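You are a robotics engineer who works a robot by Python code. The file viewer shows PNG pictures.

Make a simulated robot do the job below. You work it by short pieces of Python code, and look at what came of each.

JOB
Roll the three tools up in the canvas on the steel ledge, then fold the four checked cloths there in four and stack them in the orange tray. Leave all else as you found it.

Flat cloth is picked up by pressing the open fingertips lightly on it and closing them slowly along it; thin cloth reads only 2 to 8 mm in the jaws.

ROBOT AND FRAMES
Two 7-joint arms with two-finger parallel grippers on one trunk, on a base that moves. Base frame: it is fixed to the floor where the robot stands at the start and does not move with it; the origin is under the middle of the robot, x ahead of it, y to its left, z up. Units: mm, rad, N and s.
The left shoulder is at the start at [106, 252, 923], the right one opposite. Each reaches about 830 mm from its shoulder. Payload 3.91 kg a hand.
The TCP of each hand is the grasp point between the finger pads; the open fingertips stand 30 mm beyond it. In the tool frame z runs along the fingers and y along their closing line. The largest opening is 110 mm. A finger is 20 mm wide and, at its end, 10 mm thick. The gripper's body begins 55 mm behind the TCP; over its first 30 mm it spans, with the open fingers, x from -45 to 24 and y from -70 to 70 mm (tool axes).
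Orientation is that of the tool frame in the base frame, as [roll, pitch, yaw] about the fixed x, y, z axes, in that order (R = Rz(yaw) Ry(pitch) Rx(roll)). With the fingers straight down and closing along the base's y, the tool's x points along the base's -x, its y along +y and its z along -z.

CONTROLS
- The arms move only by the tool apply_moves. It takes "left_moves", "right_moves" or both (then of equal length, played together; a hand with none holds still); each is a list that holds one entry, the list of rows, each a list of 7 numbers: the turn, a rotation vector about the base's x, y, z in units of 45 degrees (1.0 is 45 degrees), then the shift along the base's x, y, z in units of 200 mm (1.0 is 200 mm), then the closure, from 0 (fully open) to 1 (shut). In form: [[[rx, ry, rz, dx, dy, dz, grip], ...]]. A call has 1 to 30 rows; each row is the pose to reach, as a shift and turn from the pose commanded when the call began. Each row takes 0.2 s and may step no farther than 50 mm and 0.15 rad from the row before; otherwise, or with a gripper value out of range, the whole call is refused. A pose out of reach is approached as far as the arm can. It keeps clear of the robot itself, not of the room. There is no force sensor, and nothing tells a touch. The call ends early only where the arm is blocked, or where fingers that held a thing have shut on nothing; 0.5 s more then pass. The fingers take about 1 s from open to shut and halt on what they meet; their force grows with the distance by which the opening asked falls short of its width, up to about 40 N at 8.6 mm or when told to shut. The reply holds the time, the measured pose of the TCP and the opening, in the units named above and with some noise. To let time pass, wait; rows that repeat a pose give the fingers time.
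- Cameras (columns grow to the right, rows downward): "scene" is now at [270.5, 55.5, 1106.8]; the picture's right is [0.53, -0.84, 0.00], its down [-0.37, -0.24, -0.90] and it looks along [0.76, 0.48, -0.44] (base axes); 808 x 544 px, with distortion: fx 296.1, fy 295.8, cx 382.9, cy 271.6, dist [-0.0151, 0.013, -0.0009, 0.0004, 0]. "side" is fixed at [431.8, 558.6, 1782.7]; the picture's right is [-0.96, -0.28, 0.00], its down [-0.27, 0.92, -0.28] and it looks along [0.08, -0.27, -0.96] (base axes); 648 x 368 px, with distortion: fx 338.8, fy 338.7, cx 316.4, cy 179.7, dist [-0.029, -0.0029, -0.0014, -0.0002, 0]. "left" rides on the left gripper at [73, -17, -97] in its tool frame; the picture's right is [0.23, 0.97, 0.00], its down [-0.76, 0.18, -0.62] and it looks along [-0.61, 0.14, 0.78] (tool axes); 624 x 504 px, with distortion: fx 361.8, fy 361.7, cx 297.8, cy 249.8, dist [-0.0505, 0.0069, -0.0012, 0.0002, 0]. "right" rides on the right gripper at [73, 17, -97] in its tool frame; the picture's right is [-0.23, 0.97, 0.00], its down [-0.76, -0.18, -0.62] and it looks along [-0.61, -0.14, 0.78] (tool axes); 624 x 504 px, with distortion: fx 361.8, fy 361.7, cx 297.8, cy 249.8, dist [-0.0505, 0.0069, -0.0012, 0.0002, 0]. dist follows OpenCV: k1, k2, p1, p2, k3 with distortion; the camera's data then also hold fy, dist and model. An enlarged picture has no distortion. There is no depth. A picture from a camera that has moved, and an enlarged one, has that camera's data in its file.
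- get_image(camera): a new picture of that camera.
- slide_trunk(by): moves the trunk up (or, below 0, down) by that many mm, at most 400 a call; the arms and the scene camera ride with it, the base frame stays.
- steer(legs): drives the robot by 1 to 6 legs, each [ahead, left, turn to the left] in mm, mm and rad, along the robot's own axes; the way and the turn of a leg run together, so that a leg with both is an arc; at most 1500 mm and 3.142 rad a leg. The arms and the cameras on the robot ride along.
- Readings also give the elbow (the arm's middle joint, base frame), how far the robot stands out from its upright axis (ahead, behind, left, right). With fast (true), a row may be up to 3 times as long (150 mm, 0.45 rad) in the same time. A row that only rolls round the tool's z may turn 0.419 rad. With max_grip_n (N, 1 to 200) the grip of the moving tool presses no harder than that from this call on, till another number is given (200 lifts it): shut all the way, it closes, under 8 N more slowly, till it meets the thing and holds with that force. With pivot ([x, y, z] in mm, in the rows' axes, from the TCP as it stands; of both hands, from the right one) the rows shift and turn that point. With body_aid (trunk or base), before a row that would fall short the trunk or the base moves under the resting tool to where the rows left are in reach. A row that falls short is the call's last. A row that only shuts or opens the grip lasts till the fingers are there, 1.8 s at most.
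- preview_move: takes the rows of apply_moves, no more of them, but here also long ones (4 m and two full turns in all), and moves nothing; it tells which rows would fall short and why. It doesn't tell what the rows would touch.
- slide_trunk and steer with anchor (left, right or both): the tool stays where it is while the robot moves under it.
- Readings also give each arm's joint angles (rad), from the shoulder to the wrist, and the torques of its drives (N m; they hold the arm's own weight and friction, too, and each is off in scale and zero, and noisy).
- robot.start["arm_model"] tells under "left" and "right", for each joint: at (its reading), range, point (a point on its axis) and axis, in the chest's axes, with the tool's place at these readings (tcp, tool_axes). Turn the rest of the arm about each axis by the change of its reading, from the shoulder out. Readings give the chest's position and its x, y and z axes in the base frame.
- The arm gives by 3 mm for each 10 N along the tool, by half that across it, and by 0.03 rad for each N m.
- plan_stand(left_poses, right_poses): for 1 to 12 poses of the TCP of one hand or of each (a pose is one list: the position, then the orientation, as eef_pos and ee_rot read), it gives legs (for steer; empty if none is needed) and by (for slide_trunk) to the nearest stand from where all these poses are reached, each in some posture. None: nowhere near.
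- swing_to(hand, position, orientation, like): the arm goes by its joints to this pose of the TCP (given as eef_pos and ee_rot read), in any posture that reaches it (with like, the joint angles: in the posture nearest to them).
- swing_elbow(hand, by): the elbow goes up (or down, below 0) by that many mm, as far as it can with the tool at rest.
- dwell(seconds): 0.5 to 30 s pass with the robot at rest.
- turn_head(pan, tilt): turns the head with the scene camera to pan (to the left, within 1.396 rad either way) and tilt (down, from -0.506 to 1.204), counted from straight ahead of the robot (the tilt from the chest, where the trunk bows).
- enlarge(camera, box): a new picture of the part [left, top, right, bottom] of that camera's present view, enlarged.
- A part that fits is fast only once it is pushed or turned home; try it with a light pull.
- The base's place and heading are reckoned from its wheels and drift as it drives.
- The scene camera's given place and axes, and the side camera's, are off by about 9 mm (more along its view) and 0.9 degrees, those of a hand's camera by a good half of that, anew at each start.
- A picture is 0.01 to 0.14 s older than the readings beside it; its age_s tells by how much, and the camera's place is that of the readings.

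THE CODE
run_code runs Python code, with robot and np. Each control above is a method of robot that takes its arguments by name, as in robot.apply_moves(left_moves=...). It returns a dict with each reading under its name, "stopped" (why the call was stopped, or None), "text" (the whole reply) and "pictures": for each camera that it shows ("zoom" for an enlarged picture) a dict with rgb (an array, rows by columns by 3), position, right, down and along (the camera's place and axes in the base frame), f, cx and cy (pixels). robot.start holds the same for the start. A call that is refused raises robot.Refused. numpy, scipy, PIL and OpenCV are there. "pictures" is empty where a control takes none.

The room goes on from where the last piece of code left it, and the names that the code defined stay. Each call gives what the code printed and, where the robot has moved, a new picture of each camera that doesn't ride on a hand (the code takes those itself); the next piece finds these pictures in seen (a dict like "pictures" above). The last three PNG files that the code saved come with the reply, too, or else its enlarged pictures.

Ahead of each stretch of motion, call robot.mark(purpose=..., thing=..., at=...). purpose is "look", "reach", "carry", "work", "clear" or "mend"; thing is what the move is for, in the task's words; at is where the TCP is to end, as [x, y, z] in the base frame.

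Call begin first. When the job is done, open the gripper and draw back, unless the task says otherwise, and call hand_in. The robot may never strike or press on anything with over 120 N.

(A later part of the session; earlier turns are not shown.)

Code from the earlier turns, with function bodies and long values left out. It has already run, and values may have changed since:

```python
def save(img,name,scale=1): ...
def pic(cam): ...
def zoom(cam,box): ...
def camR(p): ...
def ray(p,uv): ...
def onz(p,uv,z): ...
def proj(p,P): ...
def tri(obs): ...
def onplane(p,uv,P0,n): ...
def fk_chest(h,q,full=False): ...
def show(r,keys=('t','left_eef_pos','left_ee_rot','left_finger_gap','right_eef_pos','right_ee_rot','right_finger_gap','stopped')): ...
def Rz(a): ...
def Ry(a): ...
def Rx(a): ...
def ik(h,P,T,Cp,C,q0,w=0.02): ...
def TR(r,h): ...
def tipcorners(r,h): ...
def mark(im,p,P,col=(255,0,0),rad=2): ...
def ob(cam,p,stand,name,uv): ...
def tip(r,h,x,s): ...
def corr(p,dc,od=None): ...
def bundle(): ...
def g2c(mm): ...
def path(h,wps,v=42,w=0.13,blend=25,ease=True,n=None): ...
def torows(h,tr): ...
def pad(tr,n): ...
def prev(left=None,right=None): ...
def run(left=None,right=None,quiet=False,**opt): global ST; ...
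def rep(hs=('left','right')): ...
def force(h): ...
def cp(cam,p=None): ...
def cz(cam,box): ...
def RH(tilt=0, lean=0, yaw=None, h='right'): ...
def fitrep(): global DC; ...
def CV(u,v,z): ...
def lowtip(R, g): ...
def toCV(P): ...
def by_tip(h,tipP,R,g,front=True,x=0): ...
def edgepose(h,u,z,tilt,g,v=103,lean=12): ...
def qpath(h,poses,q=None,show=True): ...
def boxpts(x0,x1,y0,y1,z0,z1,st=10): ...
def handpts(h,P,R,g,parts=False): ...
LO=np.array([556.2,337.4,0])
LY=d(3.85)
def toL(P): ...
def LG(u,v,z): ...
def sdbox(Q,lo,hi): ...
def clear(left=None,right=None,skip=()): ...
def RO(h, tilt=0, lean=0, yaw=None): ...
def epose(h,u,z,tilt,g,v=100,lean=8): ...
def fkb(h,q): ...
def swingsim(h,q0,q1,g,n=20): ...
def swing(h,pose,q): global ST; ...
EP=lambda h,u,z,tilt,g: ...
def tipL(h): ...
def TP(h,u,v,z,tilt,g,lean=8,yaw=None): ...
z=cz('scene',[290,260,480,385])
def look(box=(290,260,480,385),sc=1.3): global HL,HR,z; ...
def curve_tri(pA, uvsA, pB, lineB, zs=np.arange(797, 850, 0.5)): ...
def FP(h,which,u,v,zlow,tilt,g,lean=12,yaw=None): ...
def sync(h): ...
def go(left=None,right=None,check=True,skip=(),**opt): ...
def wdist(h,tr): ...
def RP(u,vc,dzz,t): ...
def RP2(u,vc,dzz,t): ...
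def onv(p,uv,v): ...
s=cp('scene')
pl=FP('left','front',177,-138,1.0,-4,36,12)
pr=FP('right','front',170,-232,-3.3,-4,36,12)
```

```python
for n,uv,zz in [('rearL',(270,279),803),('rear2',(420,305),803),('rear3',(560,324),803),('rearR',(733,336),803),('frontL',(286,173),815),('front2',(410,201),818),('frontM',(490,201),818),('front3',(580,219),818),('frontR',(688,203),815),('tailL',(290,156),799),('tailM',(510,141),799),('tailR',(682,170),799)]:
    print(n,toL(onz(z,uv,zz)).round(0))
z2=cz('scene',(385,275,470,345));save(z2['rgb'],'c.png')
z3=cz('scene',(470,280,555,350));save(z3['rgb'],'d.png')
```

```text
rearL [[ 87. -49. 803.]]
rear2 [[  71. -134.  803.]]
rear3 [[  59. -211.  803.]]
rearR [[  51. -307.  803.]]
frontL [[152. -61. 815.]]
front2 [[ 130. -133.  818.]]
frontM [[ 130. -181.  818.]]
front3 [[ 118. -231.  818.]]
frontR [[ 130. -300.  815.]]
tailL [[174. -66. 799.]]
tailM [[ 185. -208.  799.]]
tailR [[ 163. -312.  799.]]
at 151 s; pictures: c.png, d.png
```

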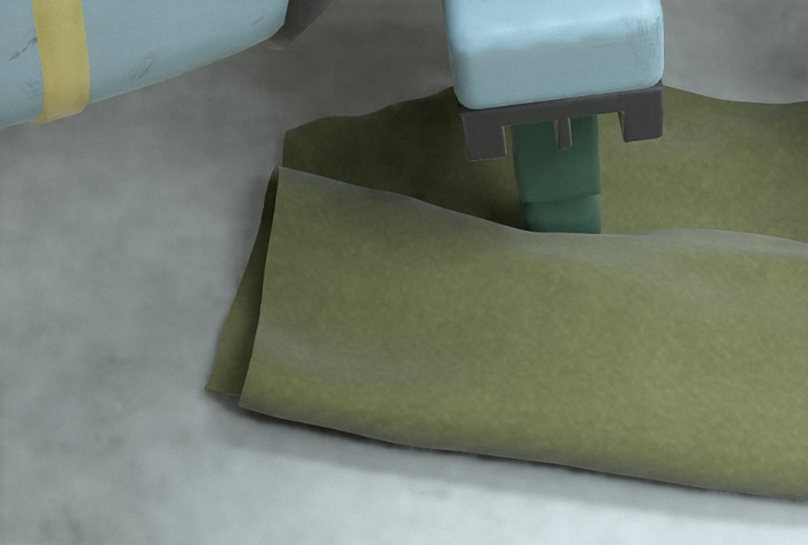

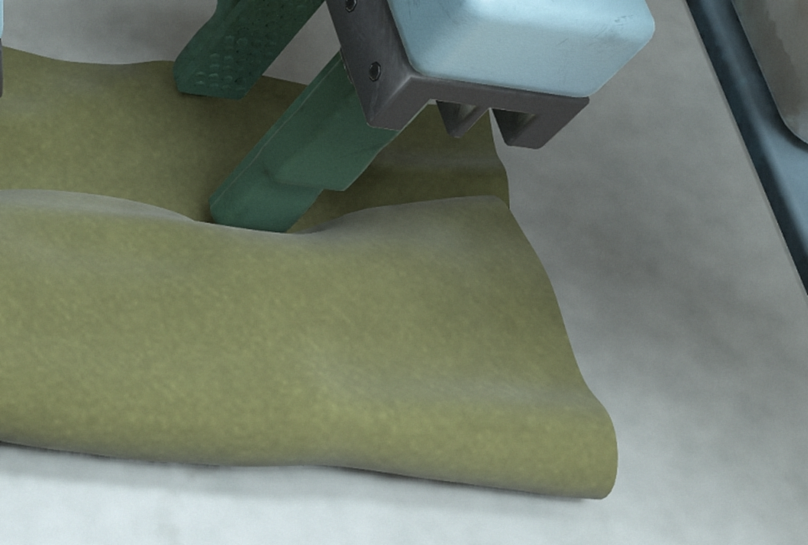

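```python
pl=FP('left','front',192,-138,0.5,-3,55,12);pr=FP('right','front',191,-232,-3.8,-3,55,12)
robot.mark(purpose='work',thing='canvas',at=pr[0].round().tolist())
r=go(path('left',[pl],n=4),path('right',[pr],n=4))
look((330,250,560,400))
z2=cz('scene',(385,275,470,345));save(z2['rgb'],'c.png')
```

```text
clearance: {('right', 'fing', 'ledge'): (-2.5, 3), ('left', 'fing', 'ledge'): (0.0, 3), 'hh': (34.5, 3)}
PREVIEW every row is in reach
t=152.1 left pos [729.5 215.5 834.3] err [-1.25 -1.59  3.96] rot err [-0.6 -0.  -0.2] gap 54.2 q [ 1.4  -0.21 -1.19  0.94  1.01 -1.45 -0.54] elbow [545.1, 497.9, 1027.9] F [ 30.4 -18.1   4.5]
t=152.1 right pos [736.7 112.4 831.8] err [-0.2   1.62  3.96] rot err [ 0.2 -0.  -0. ] gap 54.8 q [ 1.29  0.76 -1.11  1.59  1.31 -1.45 -0.87] elbow [513.1, -124.0, 1037.1] F [ 8.4 -4.4 21.2]
at 154 s; pictures: scene, side, a.png, b.png, c.png
```

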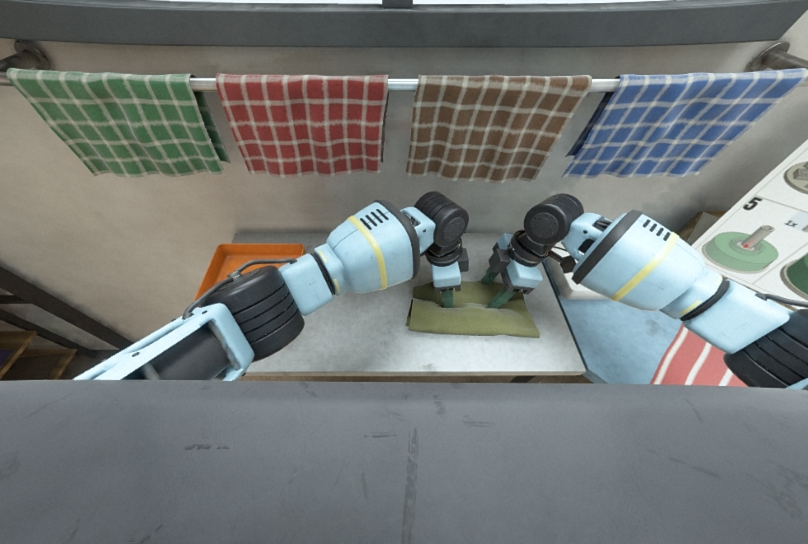

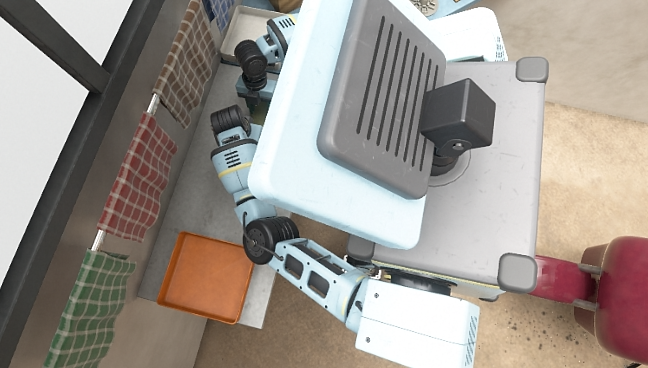

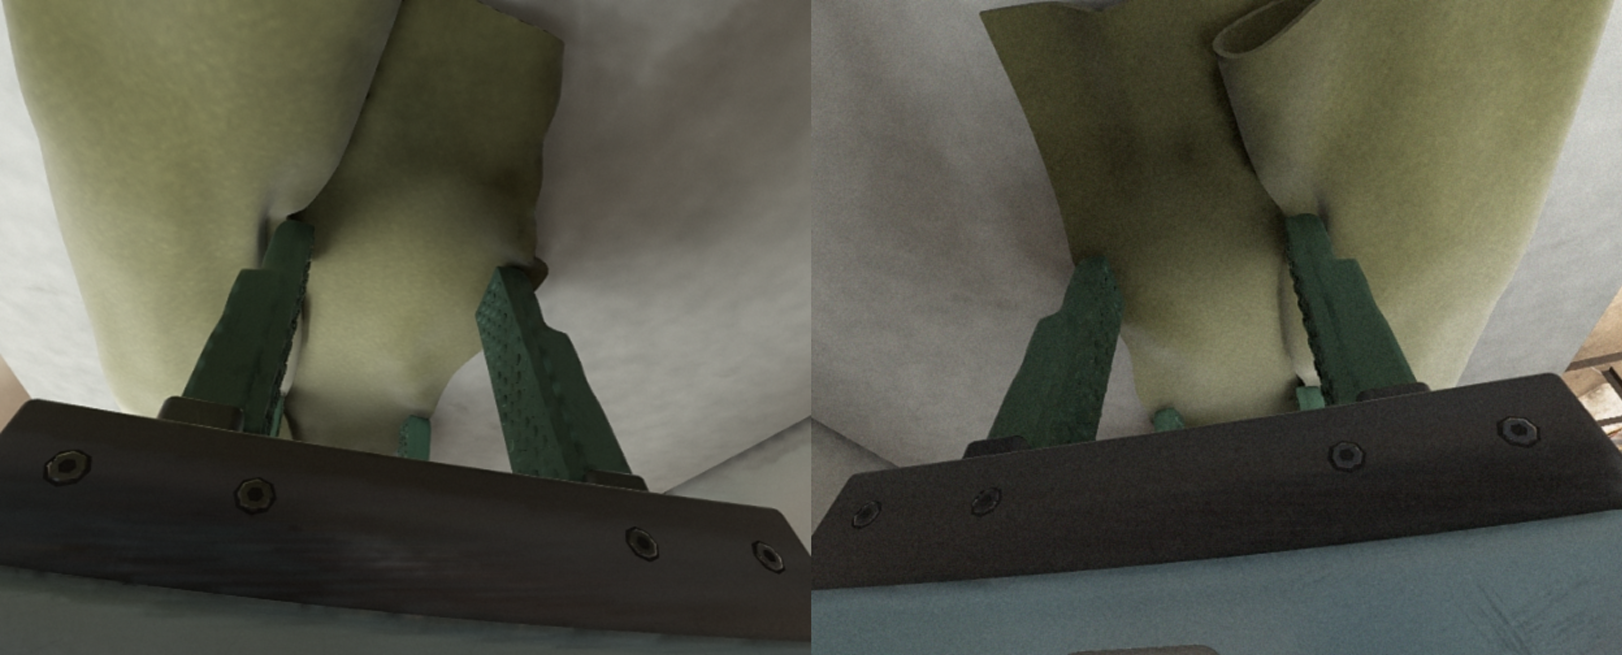

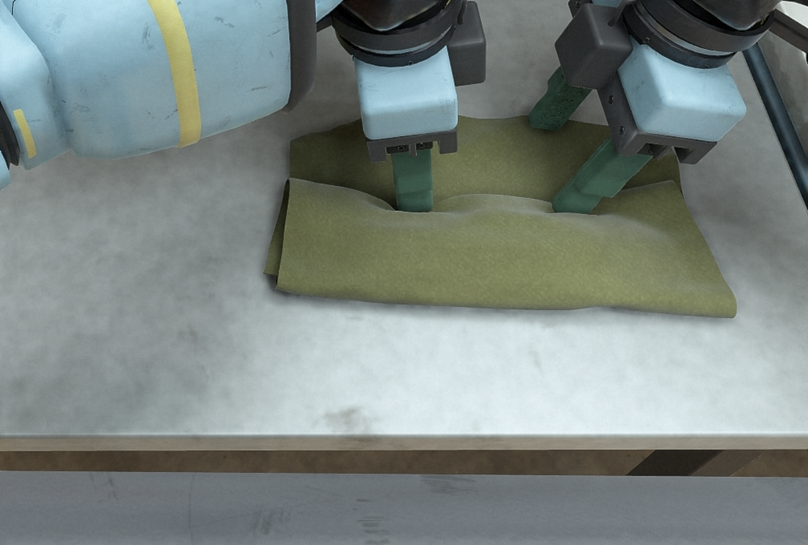

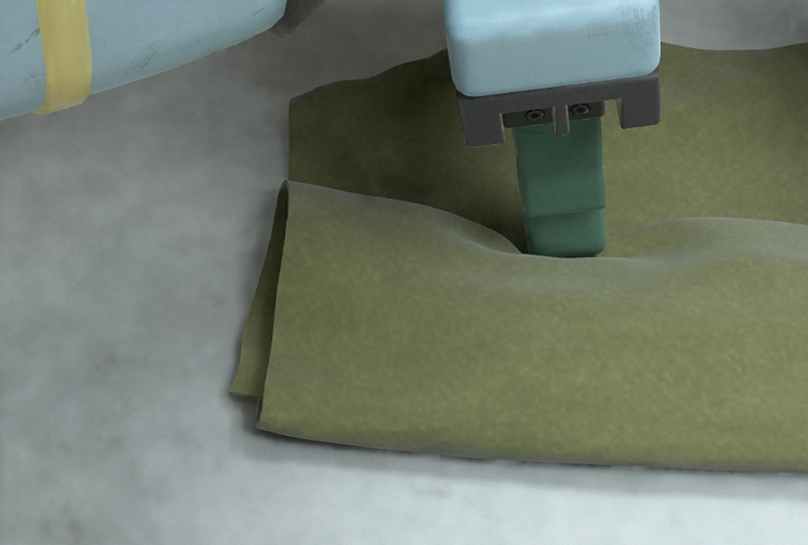

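```python
for n,uv,zz in [('innerL',(264,272),801),('rearL',(279,291),803),('rear2',(420,305),803),('rear3',(560,309),803),('rearR',(733,316),803),('frontL',(289,179),812),('front2',(410,211),812),('frontM',(490,194),812),('front3',(580,212),812),('frontR',(675,181),812),('tailL',(291,140),799),('tailM',(500,118),799),('tailR',(675,150),799)]:
    print(n,toL(onz(z,uv,zz)).round(0))
zl=cz('left',(60,0,460,330));save(zl['rgb'],'c.png')
zr=cz('right',(120,0,560,340));save(zr['rgb'],'d.png')
print(toL(onz(HR,((1217-811.2)/1.3,50/1.3),806)),toL(onz(HR,((981-811.2)/1.3,12/1.3),799)))
```

```text
innerL [[ 92. -46. 801.]]
rearL [[ 79. -54. 803.]]
rear2 [[  71. -134.  803.]]
rear3 [[  68. -213.  803.]]
rearR [[  63. -311.  803.]]
frontL [[149. -63. 812.]]
front2 [[ 127. -134.  812.]]
frontM [[ 138. -184.  812.]]
front3 [[ 126. -235.  812.]]
frontR [[ 147. -298.  812.]]
tailL [[186. -68. 799.]]
tailM [[ 203. -205.  799.]]
tailR [[ 178. -312.  799.]]
[[ 146.13 -293.2   806.  ]] [[ 191.56 -310.96  799.  ]]
at 158 s; pictures: c.png, d.png
```

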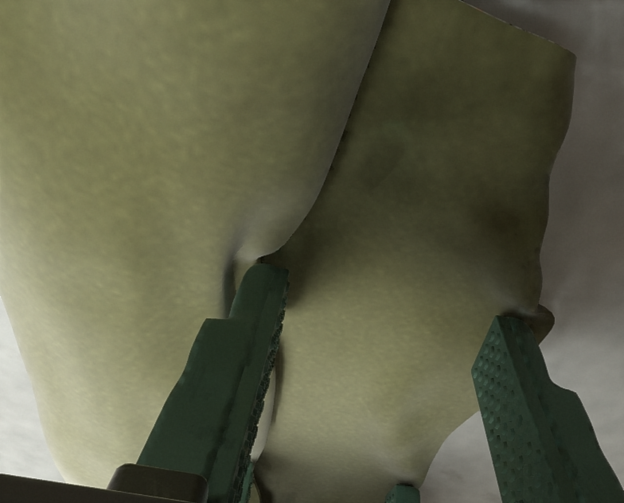

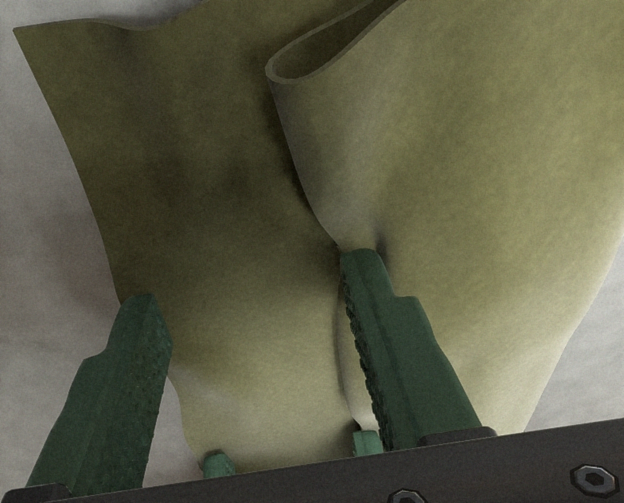

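```python
a_l=FP('left','front',190,-139,14,-2,46,12);a_r=FP('right','front',189,-233,12,-2,46,12)
b_l=FP('left','front',165,-150,44,0,26,12);b_r=FP('right','front',165,-240,42,0,26,12)
robot.mark(purpose='reach',thing='canvas',at=b_r[0].round().tolist())
r=go(path('left',[a_l,b_l],n=4,blend=8),path('right',[a_r,b_r],n=4,blend=8))
look((330,250,560,400));S1=(HL,HR,z)
z2=cz('scene',(395,270,545,350));save(z2['rgb'],'c.png',1.6)
```

```text
clearance: {('right', 'fing', 'ledge'): (6.9, 0), ('left', 'fing', 'ledge'): (9.2, 0), 'hh': (30.4, 3)}
PREVIEW every row is in reach
t=159.0 left pos [717.9 204.4 872.4] err [0.39 0.23 0.48] rot err [-0.1 -0.2 -0. ] gap 26.4 q [ 1.44 -0.18 -1.21  1.1   1.   -1.5  -0.41] elbow [552.0, 505.1, 1037.0] F [ 24.2 -15.4  16.1]
t=159.0 right pos [724.2 102.4 871.9] err [-0.19  0.48  0.18] rot err [ 0.2 -0.  -0.1] gap 25.8 q [ 1.3   0.85 -1.07  1.75  1.32 -1.48 -0.81] elbow [501.0, -146.8, 1053.0] F [ 2.6 -6.1 29.9]
at 159 s; pictures: scene, side, a.png, b.png, c.png
```

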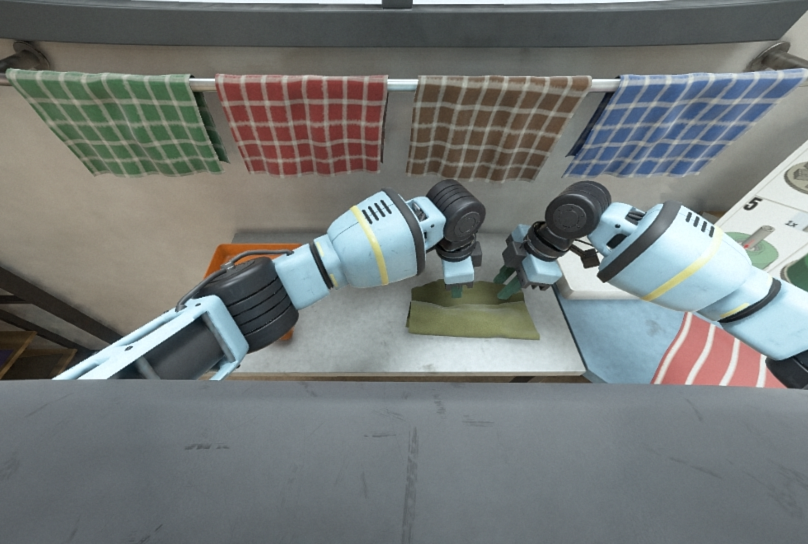

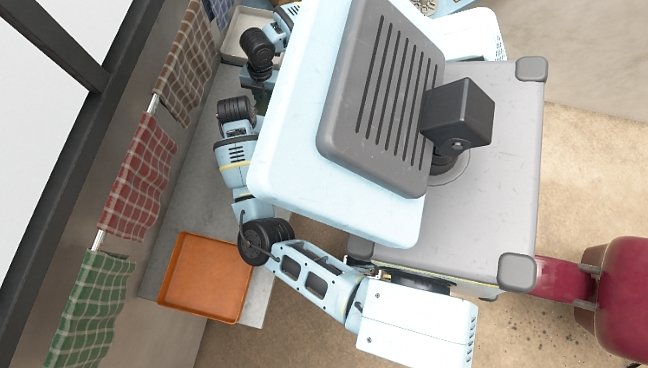

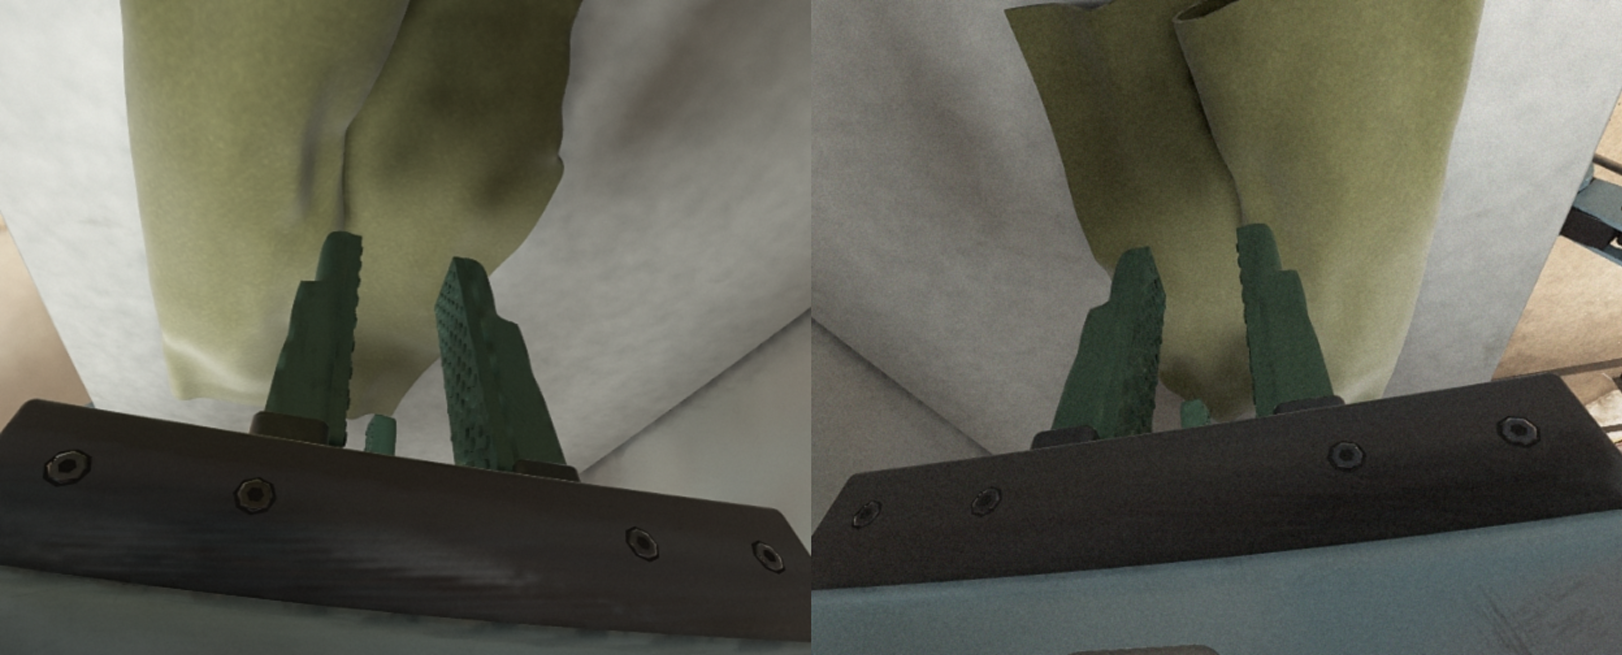

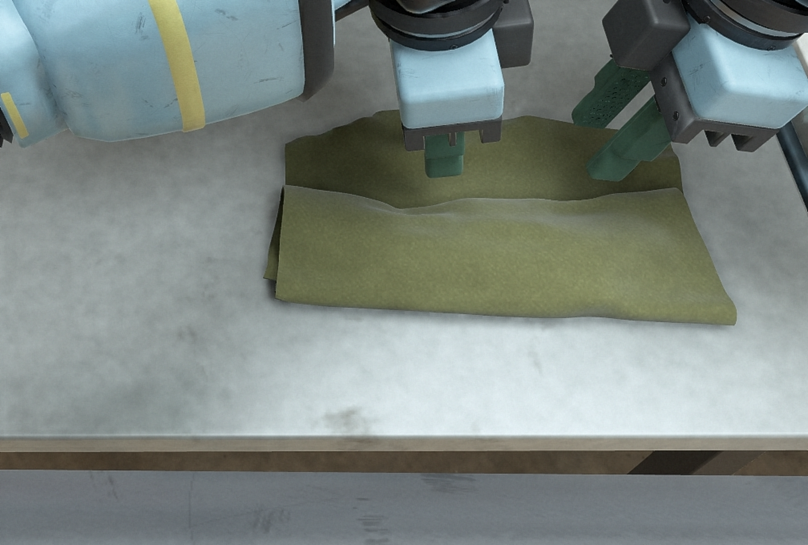

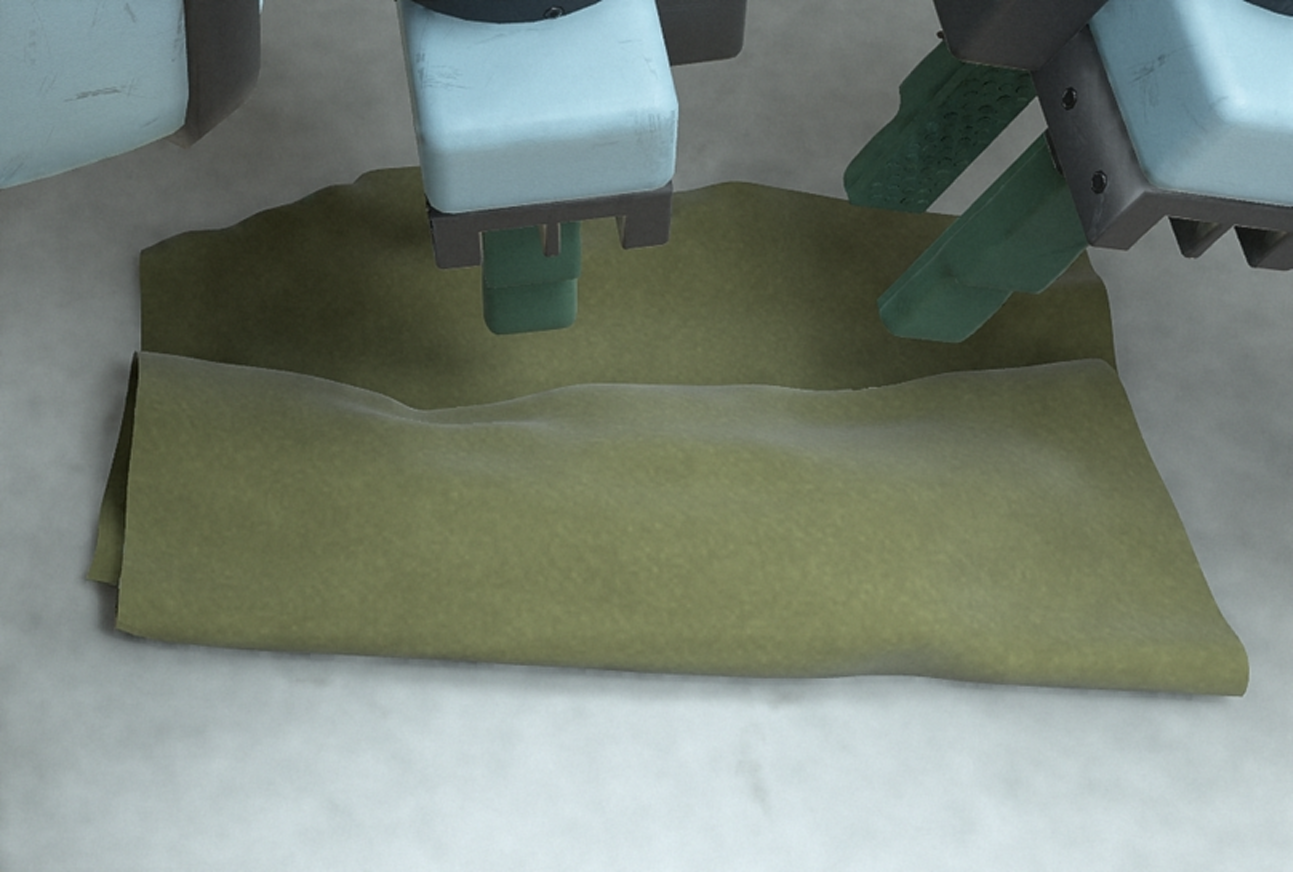

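```python
import cv2
from scipy import ndimage as ndi
def avgpic(fn,n=4):
    ps=[fn() for _ in range(n)];p=dict(ps[0]);p['rgb']=np.mean([q['rgb'].astype(np.float32) for q in ps],0);return p
AL=avgpic(lambda:cz('left',(40,0,460,339)));AR=avgpic(lambda:cz('right',(120,0,540,339)));AS=avgpic(lambda:cz('scene',(400,275,545,350)))
def ortho(p,us,vs,zz):
    U,V=np.meshgrid(us,vs,indexing='ij');Z=np.broadcast_to(zz,U.shape)
    c,s=np.cos(LY),np.sin(LY)
    P=np.stack([LO[0]+c*U-s*V,LO[1]+s*U+c*V,Z],-1).reshape(-1,3)
    uv=proj(p,P).reshape(*U.shape,2).astype(np.float32)
    g=p['rgb'].astype(np.float32).mean(2)
    return cv2.remap(g,uv[...,0],uv[...,1],cv2.INTER_LINEAR,borderValue=0)
us=np.arange(50,215,.4);vs=np.arange(-40,-320,-.4)
def hp(I):
    L=np.log(I+5);return ndi.gaussian_filter(L,1.2)-ndi.gaussian_filter(L,5)
O=[ortho(p,us,vs,815.) for p in(AL,AS,AR)]
save(np.clip(128+np.vstack([hp(o)[::-1] for o in O])*3500,0,255).astype(np.uint8)[...,None].repeat(3,2),'a.png',1.2)
```

```text
at 159 s; pictures: a.png
```

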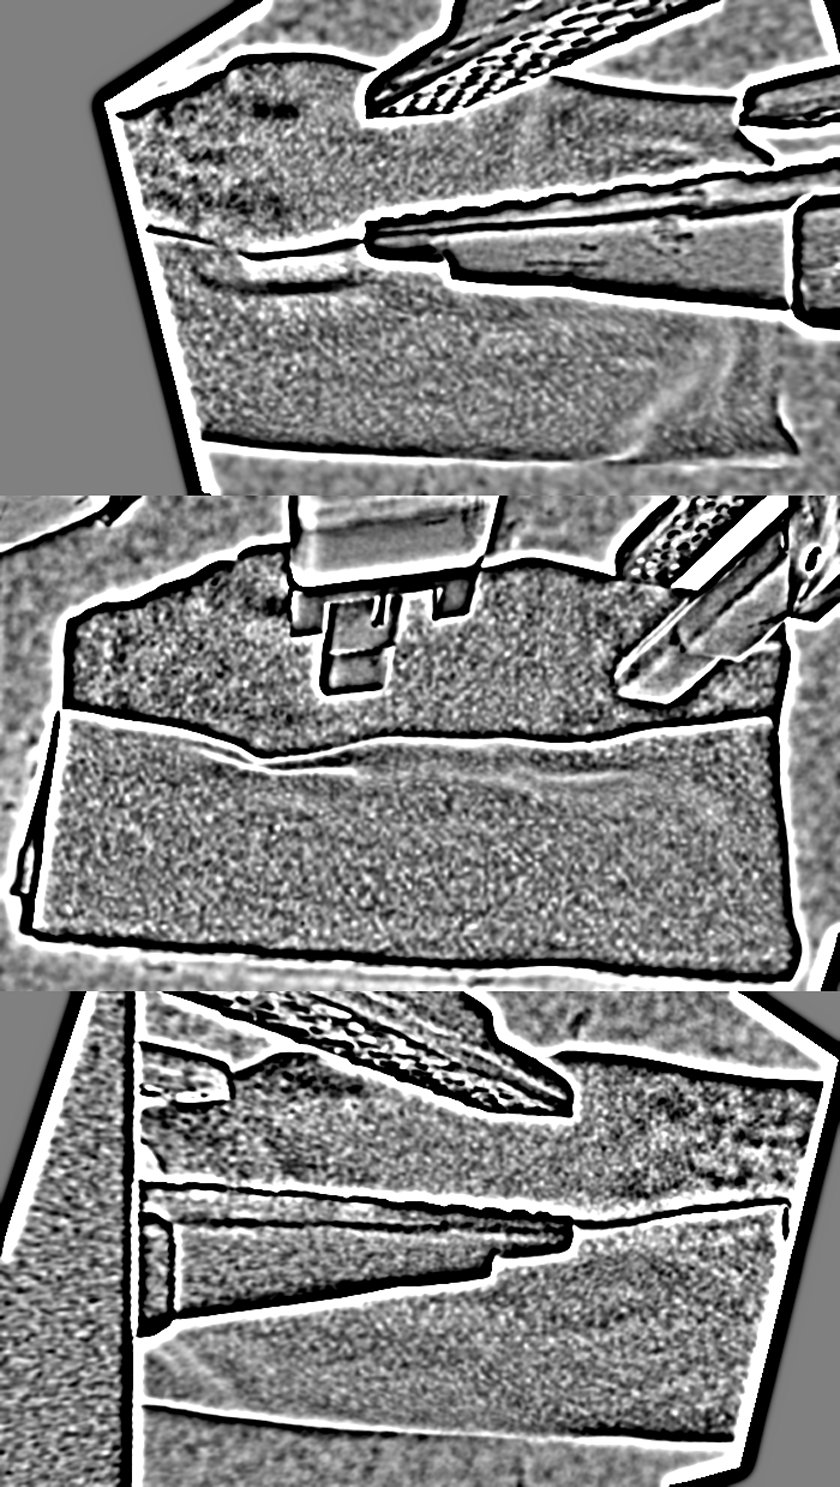

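```python
def ortho(p,us,vs,zz):
    U,V=np.meshgrid(us,vs,indexing='ij');Z=np.broadcast_to(zz,U.shape)
    c,s=np.cos(LY),np.sin(LY)
    P=np.stack([LO[0]+c*U-s*V,LO[1]+s*U+c*V,Z],-1)
    cc=(P-np.array(p['position']))@camR(p)
    x=(p['f']*cc[...,0]/cc[...,2]+p['cx']).astype(np.float32);y=(p.get('fy',p['f'])*cc[...,1]/cc[...,2]+p['cy']).astype(np.float32)
    return cv2.remap(p['rgb'].astype(np.float32).mean(2),x,y,cv2.INTER_LINEAR,borderValue=0)
def hp(I):
    L=np.log(I+5).astype(np.float32);H=cv2.GaussianBlur(L,(0,0),1.0)-cv2.GaussianBlur(L,(0,0),3.5)
    return H/np.sqrt(cv2.GaussianBlur(H*H,(0,0),5)+1e-6)
def sweep(A,B,us,vs,zs,offs,sig=9):
    HA=[hp(ortho(A,us,vs,zz)) for zz in zs];HB=[hp(ortho(B,us,vs,zz)) for zz in zs];best=None
    for o in offs:
        C=np.array([cv2.GaussianBlur(a*np.roll(b,o,(0,1)),(0,0),sig) for a,b in zip(HA,HB)])
        sc=np.mean(np.clip(C.max(0)-.3,0,1))
        if best is None or sc>best[0]: best=(sc,o,C)
    return best
us=np.arange(50,215,.5);vs=np.arange(-40,-320,-.5);zs=np.arange(792,842,.6)
out=[]
for A,B,offs in((AS,AL,[(0,k) for k in range(-8,9,2)]),(AS,AR,[(k,0) for k in range(-8,9,2)]),(AL,AR,[(k,0) for k in range(-8,9,2)])):
    sc,o,C=sweep(A,B,us,vs,zs,offs);print(sc,o)
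    Hh=zs[C.argmax(0)];m=C.max(0)>.36
    im=cv2.applyColorMap(np.clip((Hh-795)*6,0,255).astype(np.uint8),cv2.COLORMAP_TURBO)[...,::-1]*m[...,None]
    out.append((Hh,m,im[::-1]))
save(np.vstack([o[2] for o in out]).astype(np.uint8),'a.png',1.4)
for k,(Hh,m,_) in enumerate(out):
    print('pair',k)
    for v in range(-100,-310,-25):
        j=int((-40-v)*2);print(v,' '.join(f"{Hh[i,j]-797:3.0f}" if m[i,j] else '  .' for i in range(30,200,10)),'|',' '.join(f"{Hh[i,j]-797:3.0f}" if m[i,j] else '  .' for i in range(210,300,20)))
```

```text
0.03257543 (0, 4)
0.026664546 (2, 0)
0.016608283 (-8, 0)
pair 0
-100   .   .   .   .   .   .   .   .   .   .   .   .   .   .  21   .   . |   .   .   .  26   .
-125  13   .   .   .   .   .   .   .   .   .   .  35  18  17   .   .  12 |  13  18  19   .  24
-150  14   .   .   .   .   .   .   .   .   .   .  27   .   9   9  10  11 |   .   .   .   .   .
-175  13   .   .   .   .  32  32  32  32   .   .  39  39  29   .   .   . |   .   .   .   .   .
-200   .   .   .   .  32  32  32  32  32   .   .  41  40   .  12  12   . |   .   .   .   .   .
-225   .   .   .  30  31  32  32  32   .   .  45  23   .   .   .   8   . |   .   .  41   .   .
-250   .   .   .   .   .   .   .   .   .   .   .   .   .   .   .   8   . |   .   .   .   .   .
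-275   .   .  18   .   .   .   .   .   .   .   .   .   .   .   .   .   9 |   .   .   .   .   .
-300   .   .  17  17  17   .   .   .   .   .   .   .   .   .   .   .   . |   .   .   .   .   .
pair 1
-100   .   9   .   .   .   .   .   .   .   .   .   .   .   .   .   .   . |   .   .   .   .   5
-125   .   .   .   .   .   .   .   .   .   .   .   .   .   .   .   .   . |   .   .   .   5   .
-150  11   .   .   .   .   .   .   .   .   .  39   .   .   .  38  38   . |   .   .   .   .   .
-175   .   .   .   .   .   .   .  25  25   .   .   .   .   .  17   .   . |   .   .   .   .   .
-200   5   .   .   .   .   .  25  25  25   .   .  41   .   .  15   .   . |   0   0   .   .   .
-225   8   .   .   .   .  26  26  26   .   .   .   .  26  26   .   .   . |   1   1   2   .   .
-250   6   .   .   .   .   .   .   .   .   .   .   .   .   .   .  11   . |   .   .   1   2   .
-275   .   .   .   .   .   .   .   .   .   .   .   .  16   .   .  10  10 |   .   .   .   .   .
-300   .   .   .   .   .   .   .   .   .   .   .   .   .   .   .   .   . |   .   .   .   .   .
pair 2
-100   .  27  26   .   .   .   .   .   .   .   .   .   .   .   .   .   . |   .   .   .   .   .
-125   .   .   .   .   .   .   .   .   .   .   .   .   .   .   .   .   . |   .   .   .   5   .
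-150   .   .   .   .   .   .   .   .   .   .   .   .   .   .   .   .   . |   .   .   .   .   .
-175   .   .   .   .   .  27  26  26   .   .   .   .   .   .   .   .   . |   .   .   .   .   .
-200   .   .   .   .   .  27  26  26  27   .   .   .   .   .   .   .   . |   .   .   .   .   .
-225   .   .   .   .   .  28  28   .   .   .   .   .   .   .   .   .   . |   .   .   .   .   .
-250  33  33  41  45   .   .   .   .   .   .   .   .   .   .   .   .   . |   .   .   .   .   7
-275  16  15  15   .   .   .   .   .   .   .   .   .   .   .   .   .   . |   .   .   .  11   .
-300   .   .   .  36  35  35  35  34   .   .   .   .   .   .   .   .   . |   .   .   .   .   .
at 159 s; pictures: a.png
```

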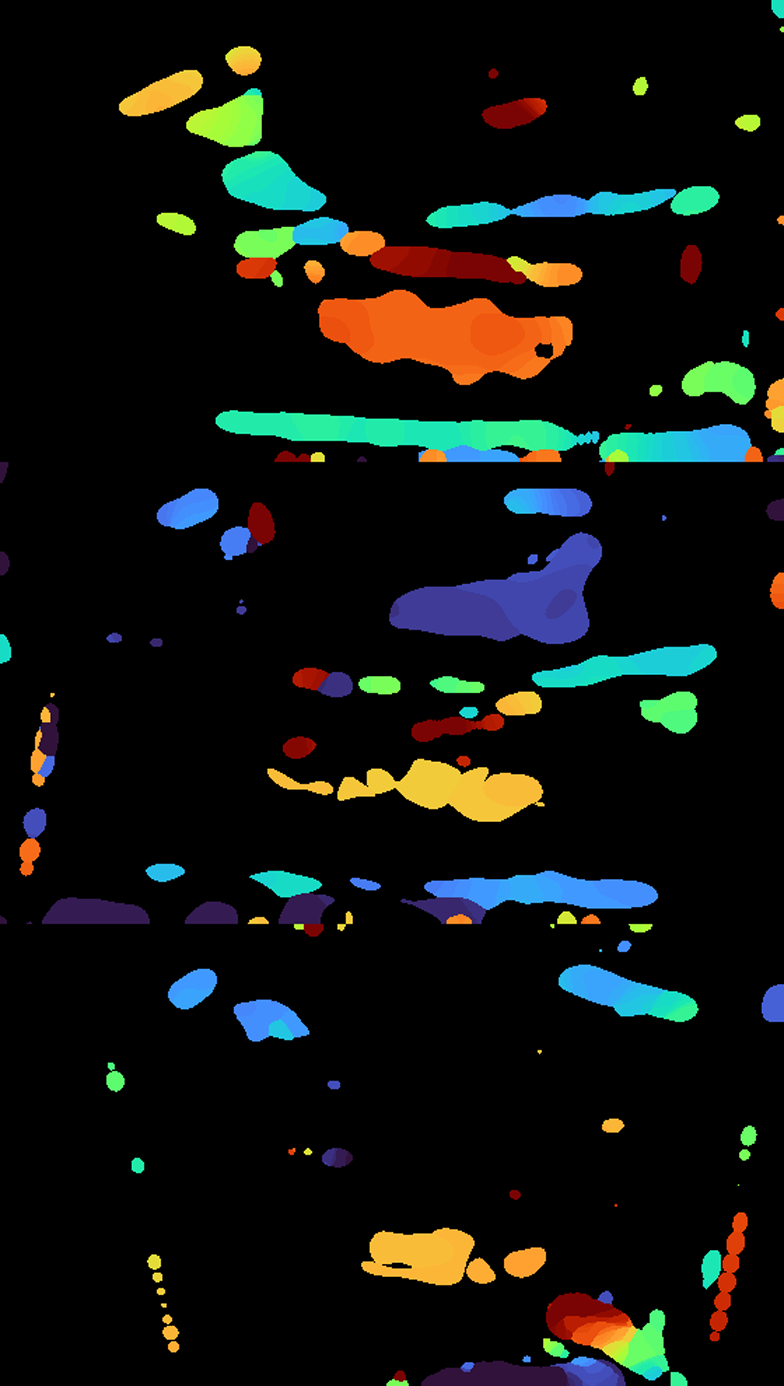

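```python
a_l=FP('left','front',98,-152,44,0,17,13);a_r=FP('right','front',98,-224,42,0,17,13)
b_l=FP('left','front',88,-152,25.5,0,17,13);b_r=FP('right','front',88,-224,22.5,0,17,13)
robot.mark(purpose='reach',thing='canvas',at=b_r[0].round().tolist())
r=go(path('left',[a_l,b_l],n=5,blend=10),path('right',[a_r,b_r],n=5,blend=10))
look((330,250,560,400))
```

```text
clearance: {'hh': (16.0, 3)}
PREVIEW every row is in reach
t=160.7 left pos [645.1 196.8 855.7] err [-0.17 -1.01  2.22] rot err [-0.1 -0.4  0. ] gap 18.3 q [ 1.32 -0.12 -1.27  1.4   0.92 -1.54 -0.21] elbow [533.9, 526.0, 1000.0] F [ 15.1 -10.5  13.9]
t=160.7 right pos [651.1 113.5 853.8] err [0.09 0.99 1.52] rot err [ 0.2  0.2 -0.1] gap 18.0 q [ 1.18  0.96 -1.09  2.01  1.26 -1.41 -0.65] elbow [465.2, -172.9, 1046.9] F [ 2.4 -7.  27. ]
at 161 s; pictures: scene, side, a.png, b.png
```

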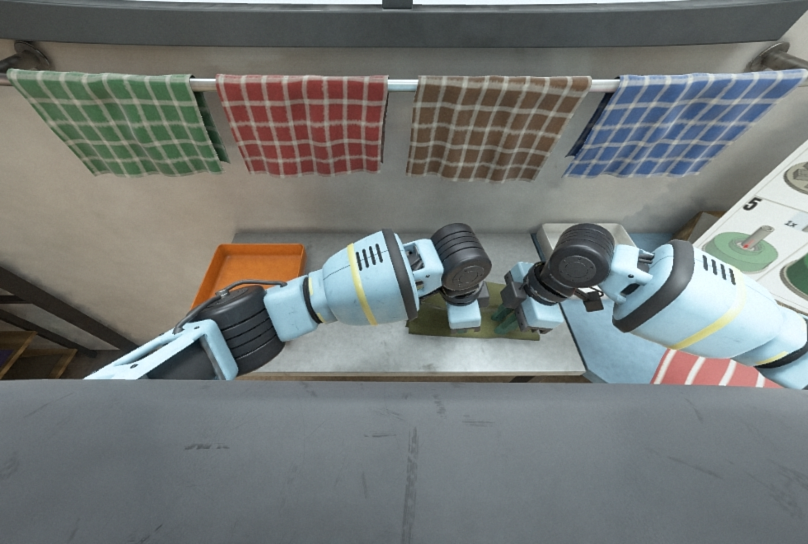

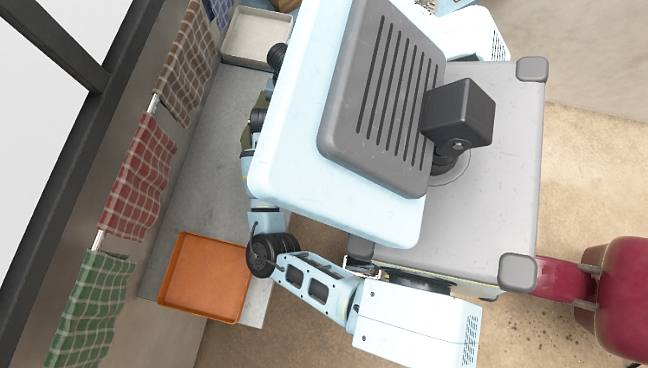

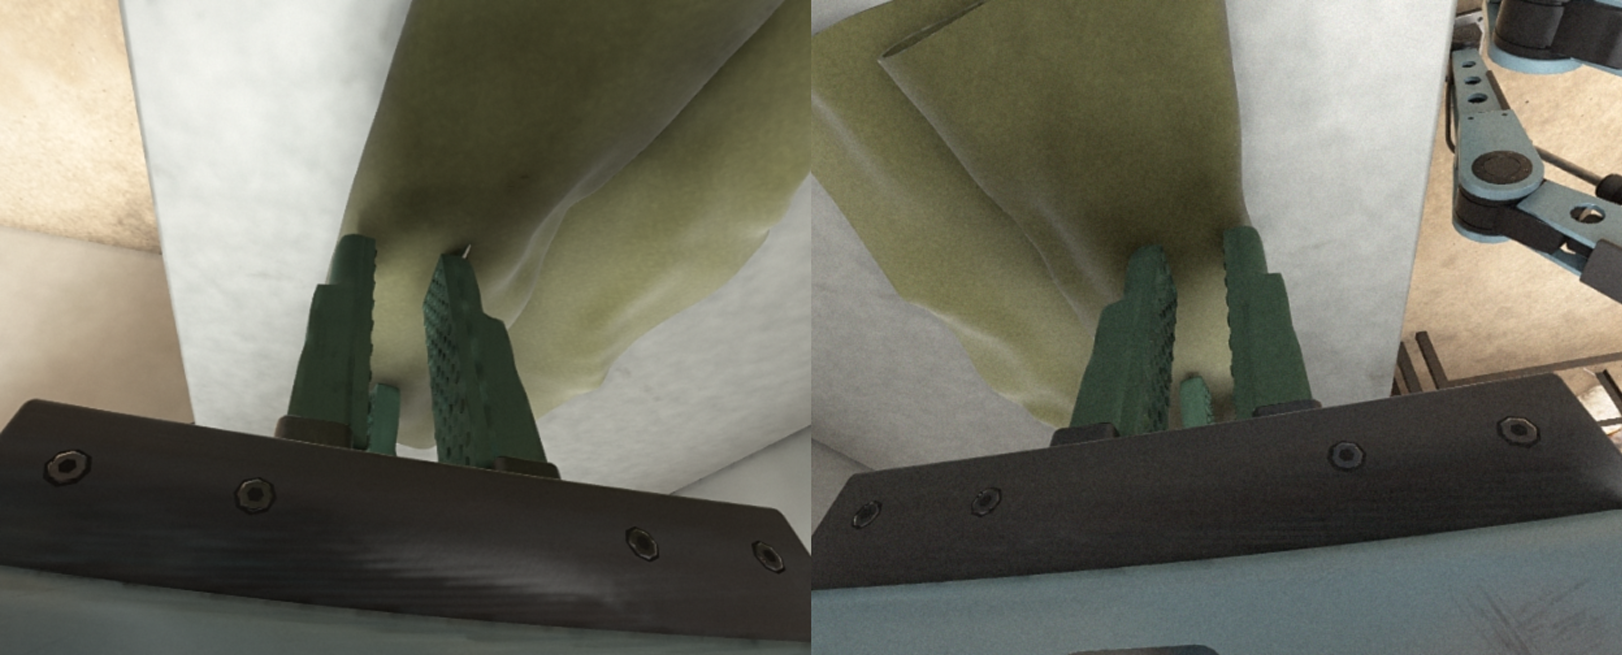

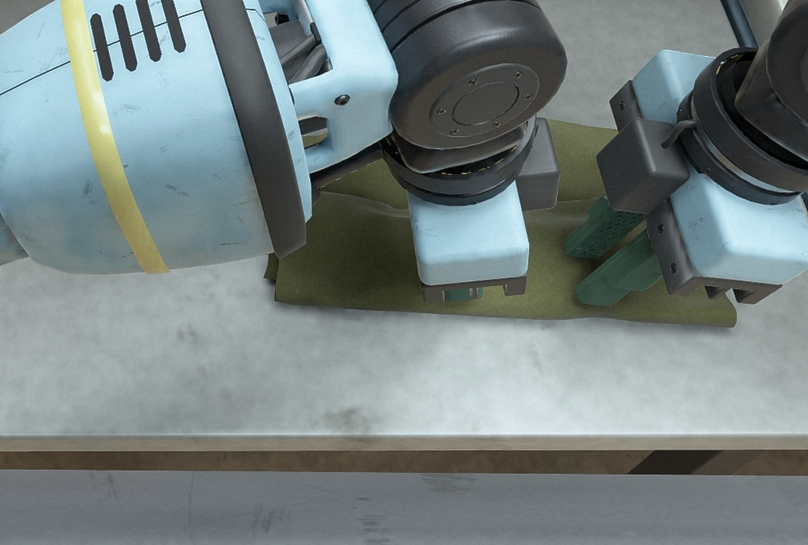

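```python
a_l=FP('left','front',94,-152,24.7,0,17,13);a_r=FP('right','front',94,-224,21.0,0,17,13)
b_l=FP('left','front',144,-152,24.7,0,17,13);b_r=FP('right','front',144,-224,21.0,0,17,13)
robot.mark(purpose='work',thing='canvas',at=b_r[0].round().tolist())
r=go(path('left',[a_l,b_l],n=7,blend=3),path('right',[a_r,b_r],n=7,blend=3))
look((330,250,560,400))
```

```text
clearance: {'hh': (16.0, 0)}
PREVIEW every row is in reach
t=162.8 left pos [700.3 201.  854.7] err [-0.85 -0.57  2.02] rot err [-0.4  0.2 -0.1] gap 15.7 q [ 1.38 -0.16 -1.22  1.16  0.97 -1.49 -0.38] elbow [543.8, 510.9, 1019.0] F [ 19.4 -12.5  13.9]
t=162.8 right pos [706.9 117.2 851.5] err [0.01 0.93 0.72] rot err [ 0.1 -0.  -0.1] gap 15.1 q [ 1.26  0.85 -1.1   1.8   1.29 -1.42 -0.76] elbow [495.1, -147.1, 1043.0] F [ 5.3 -5.  26.3]
at 163 s; pictures: scene, side, a.png, b.png
```

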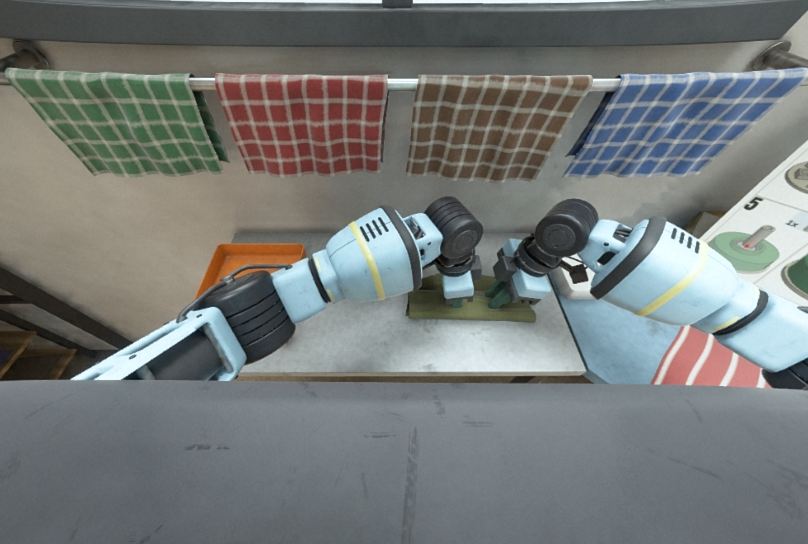

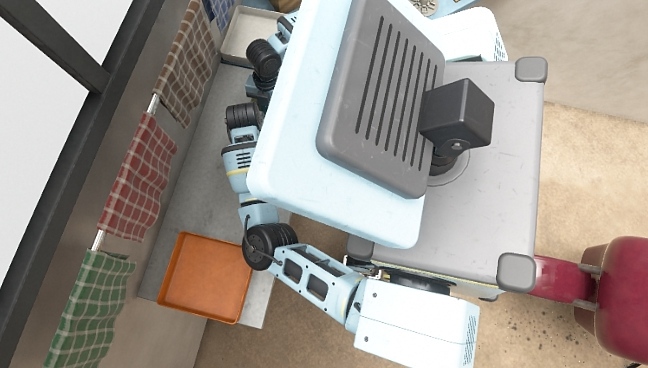

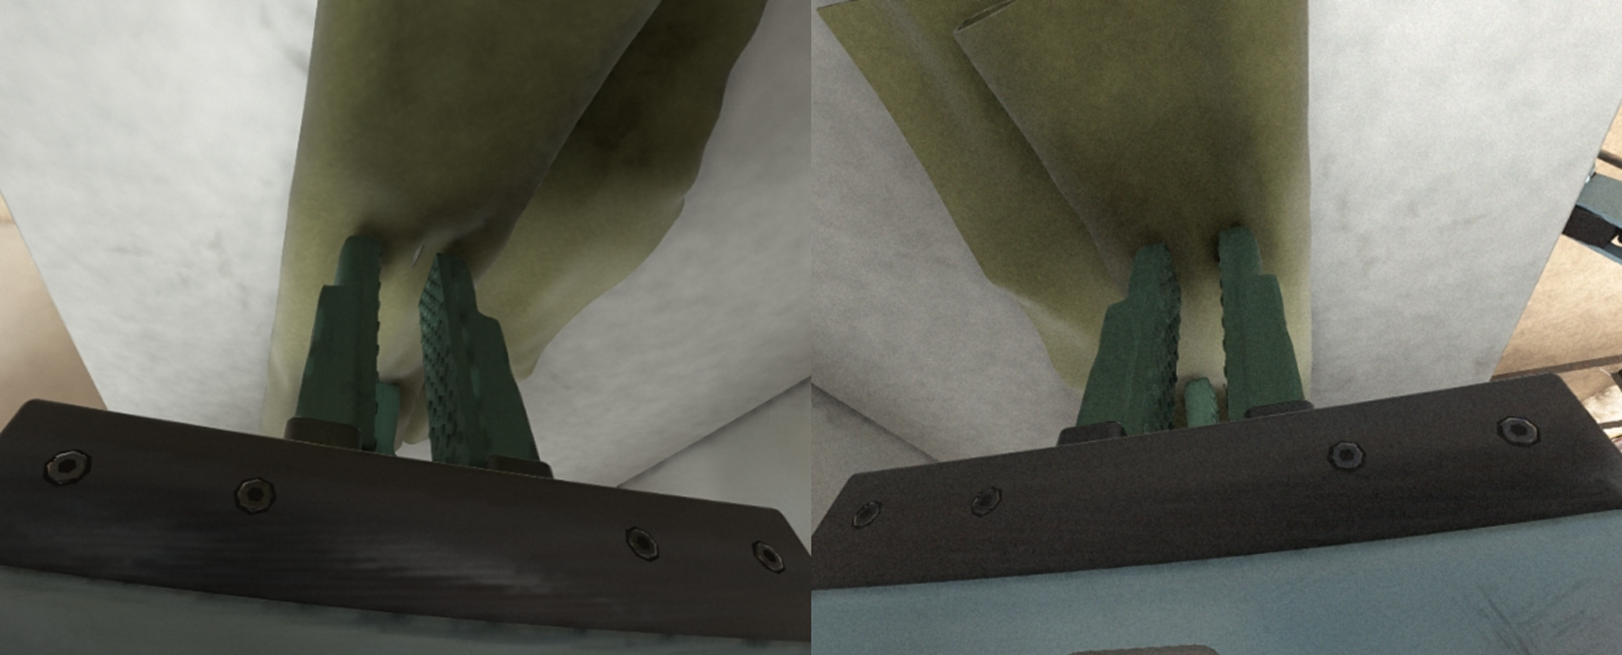

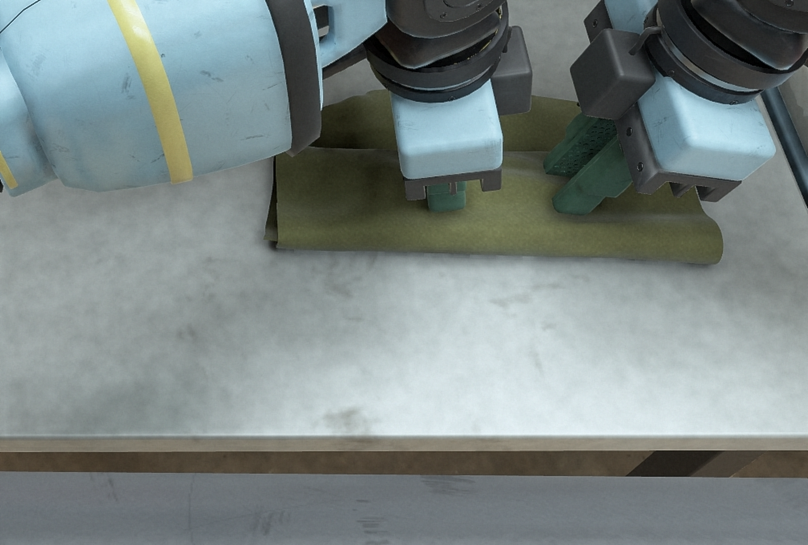

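```python
def HLp(x,y,zz): return toL(onz(HL,(x/1.3,y/1.3),zz))[0].round(0)
def HRp(x,y,zz): return toL(onz(HR,((x-811.2)/1.3,y/1.3),zz))[0].round(0)
def Sp(x,y,zz): return toL(onz(z,(x,y),zz))[0].round(0)
print('rear',Sp(280,248,803),Sp(500,254,803),Sp(718,264,803))
print('front',Sp(360,150,808),Sp(530,153,808),HRp(957,33,803),HRp(1100,255,806))
print('tail',Sp(380,91,799),Sp(545,97,799),HRp(820,8,799),HRp(990,280,799),HLp(685,200,799))
z2=cz('scene',(395,260,545,340));save(z2['rgb'],'c.png',1.6)
```

```text
rear [107. -56. 803.] [ 103. -185.  803.] [  96. -312.  803.]
front [ 173. -109.  808.] [ 170. -215.  808.] [ 178. -298.  803.] [ 171. -223.  806.]
tail [ 225. -129.  799.] [ 220. -238.  799.] [ 209. -311.  799.] [ 220. -217.  799.] [ 219. -120.  799.]
at 163 s; pictures: c.png
```

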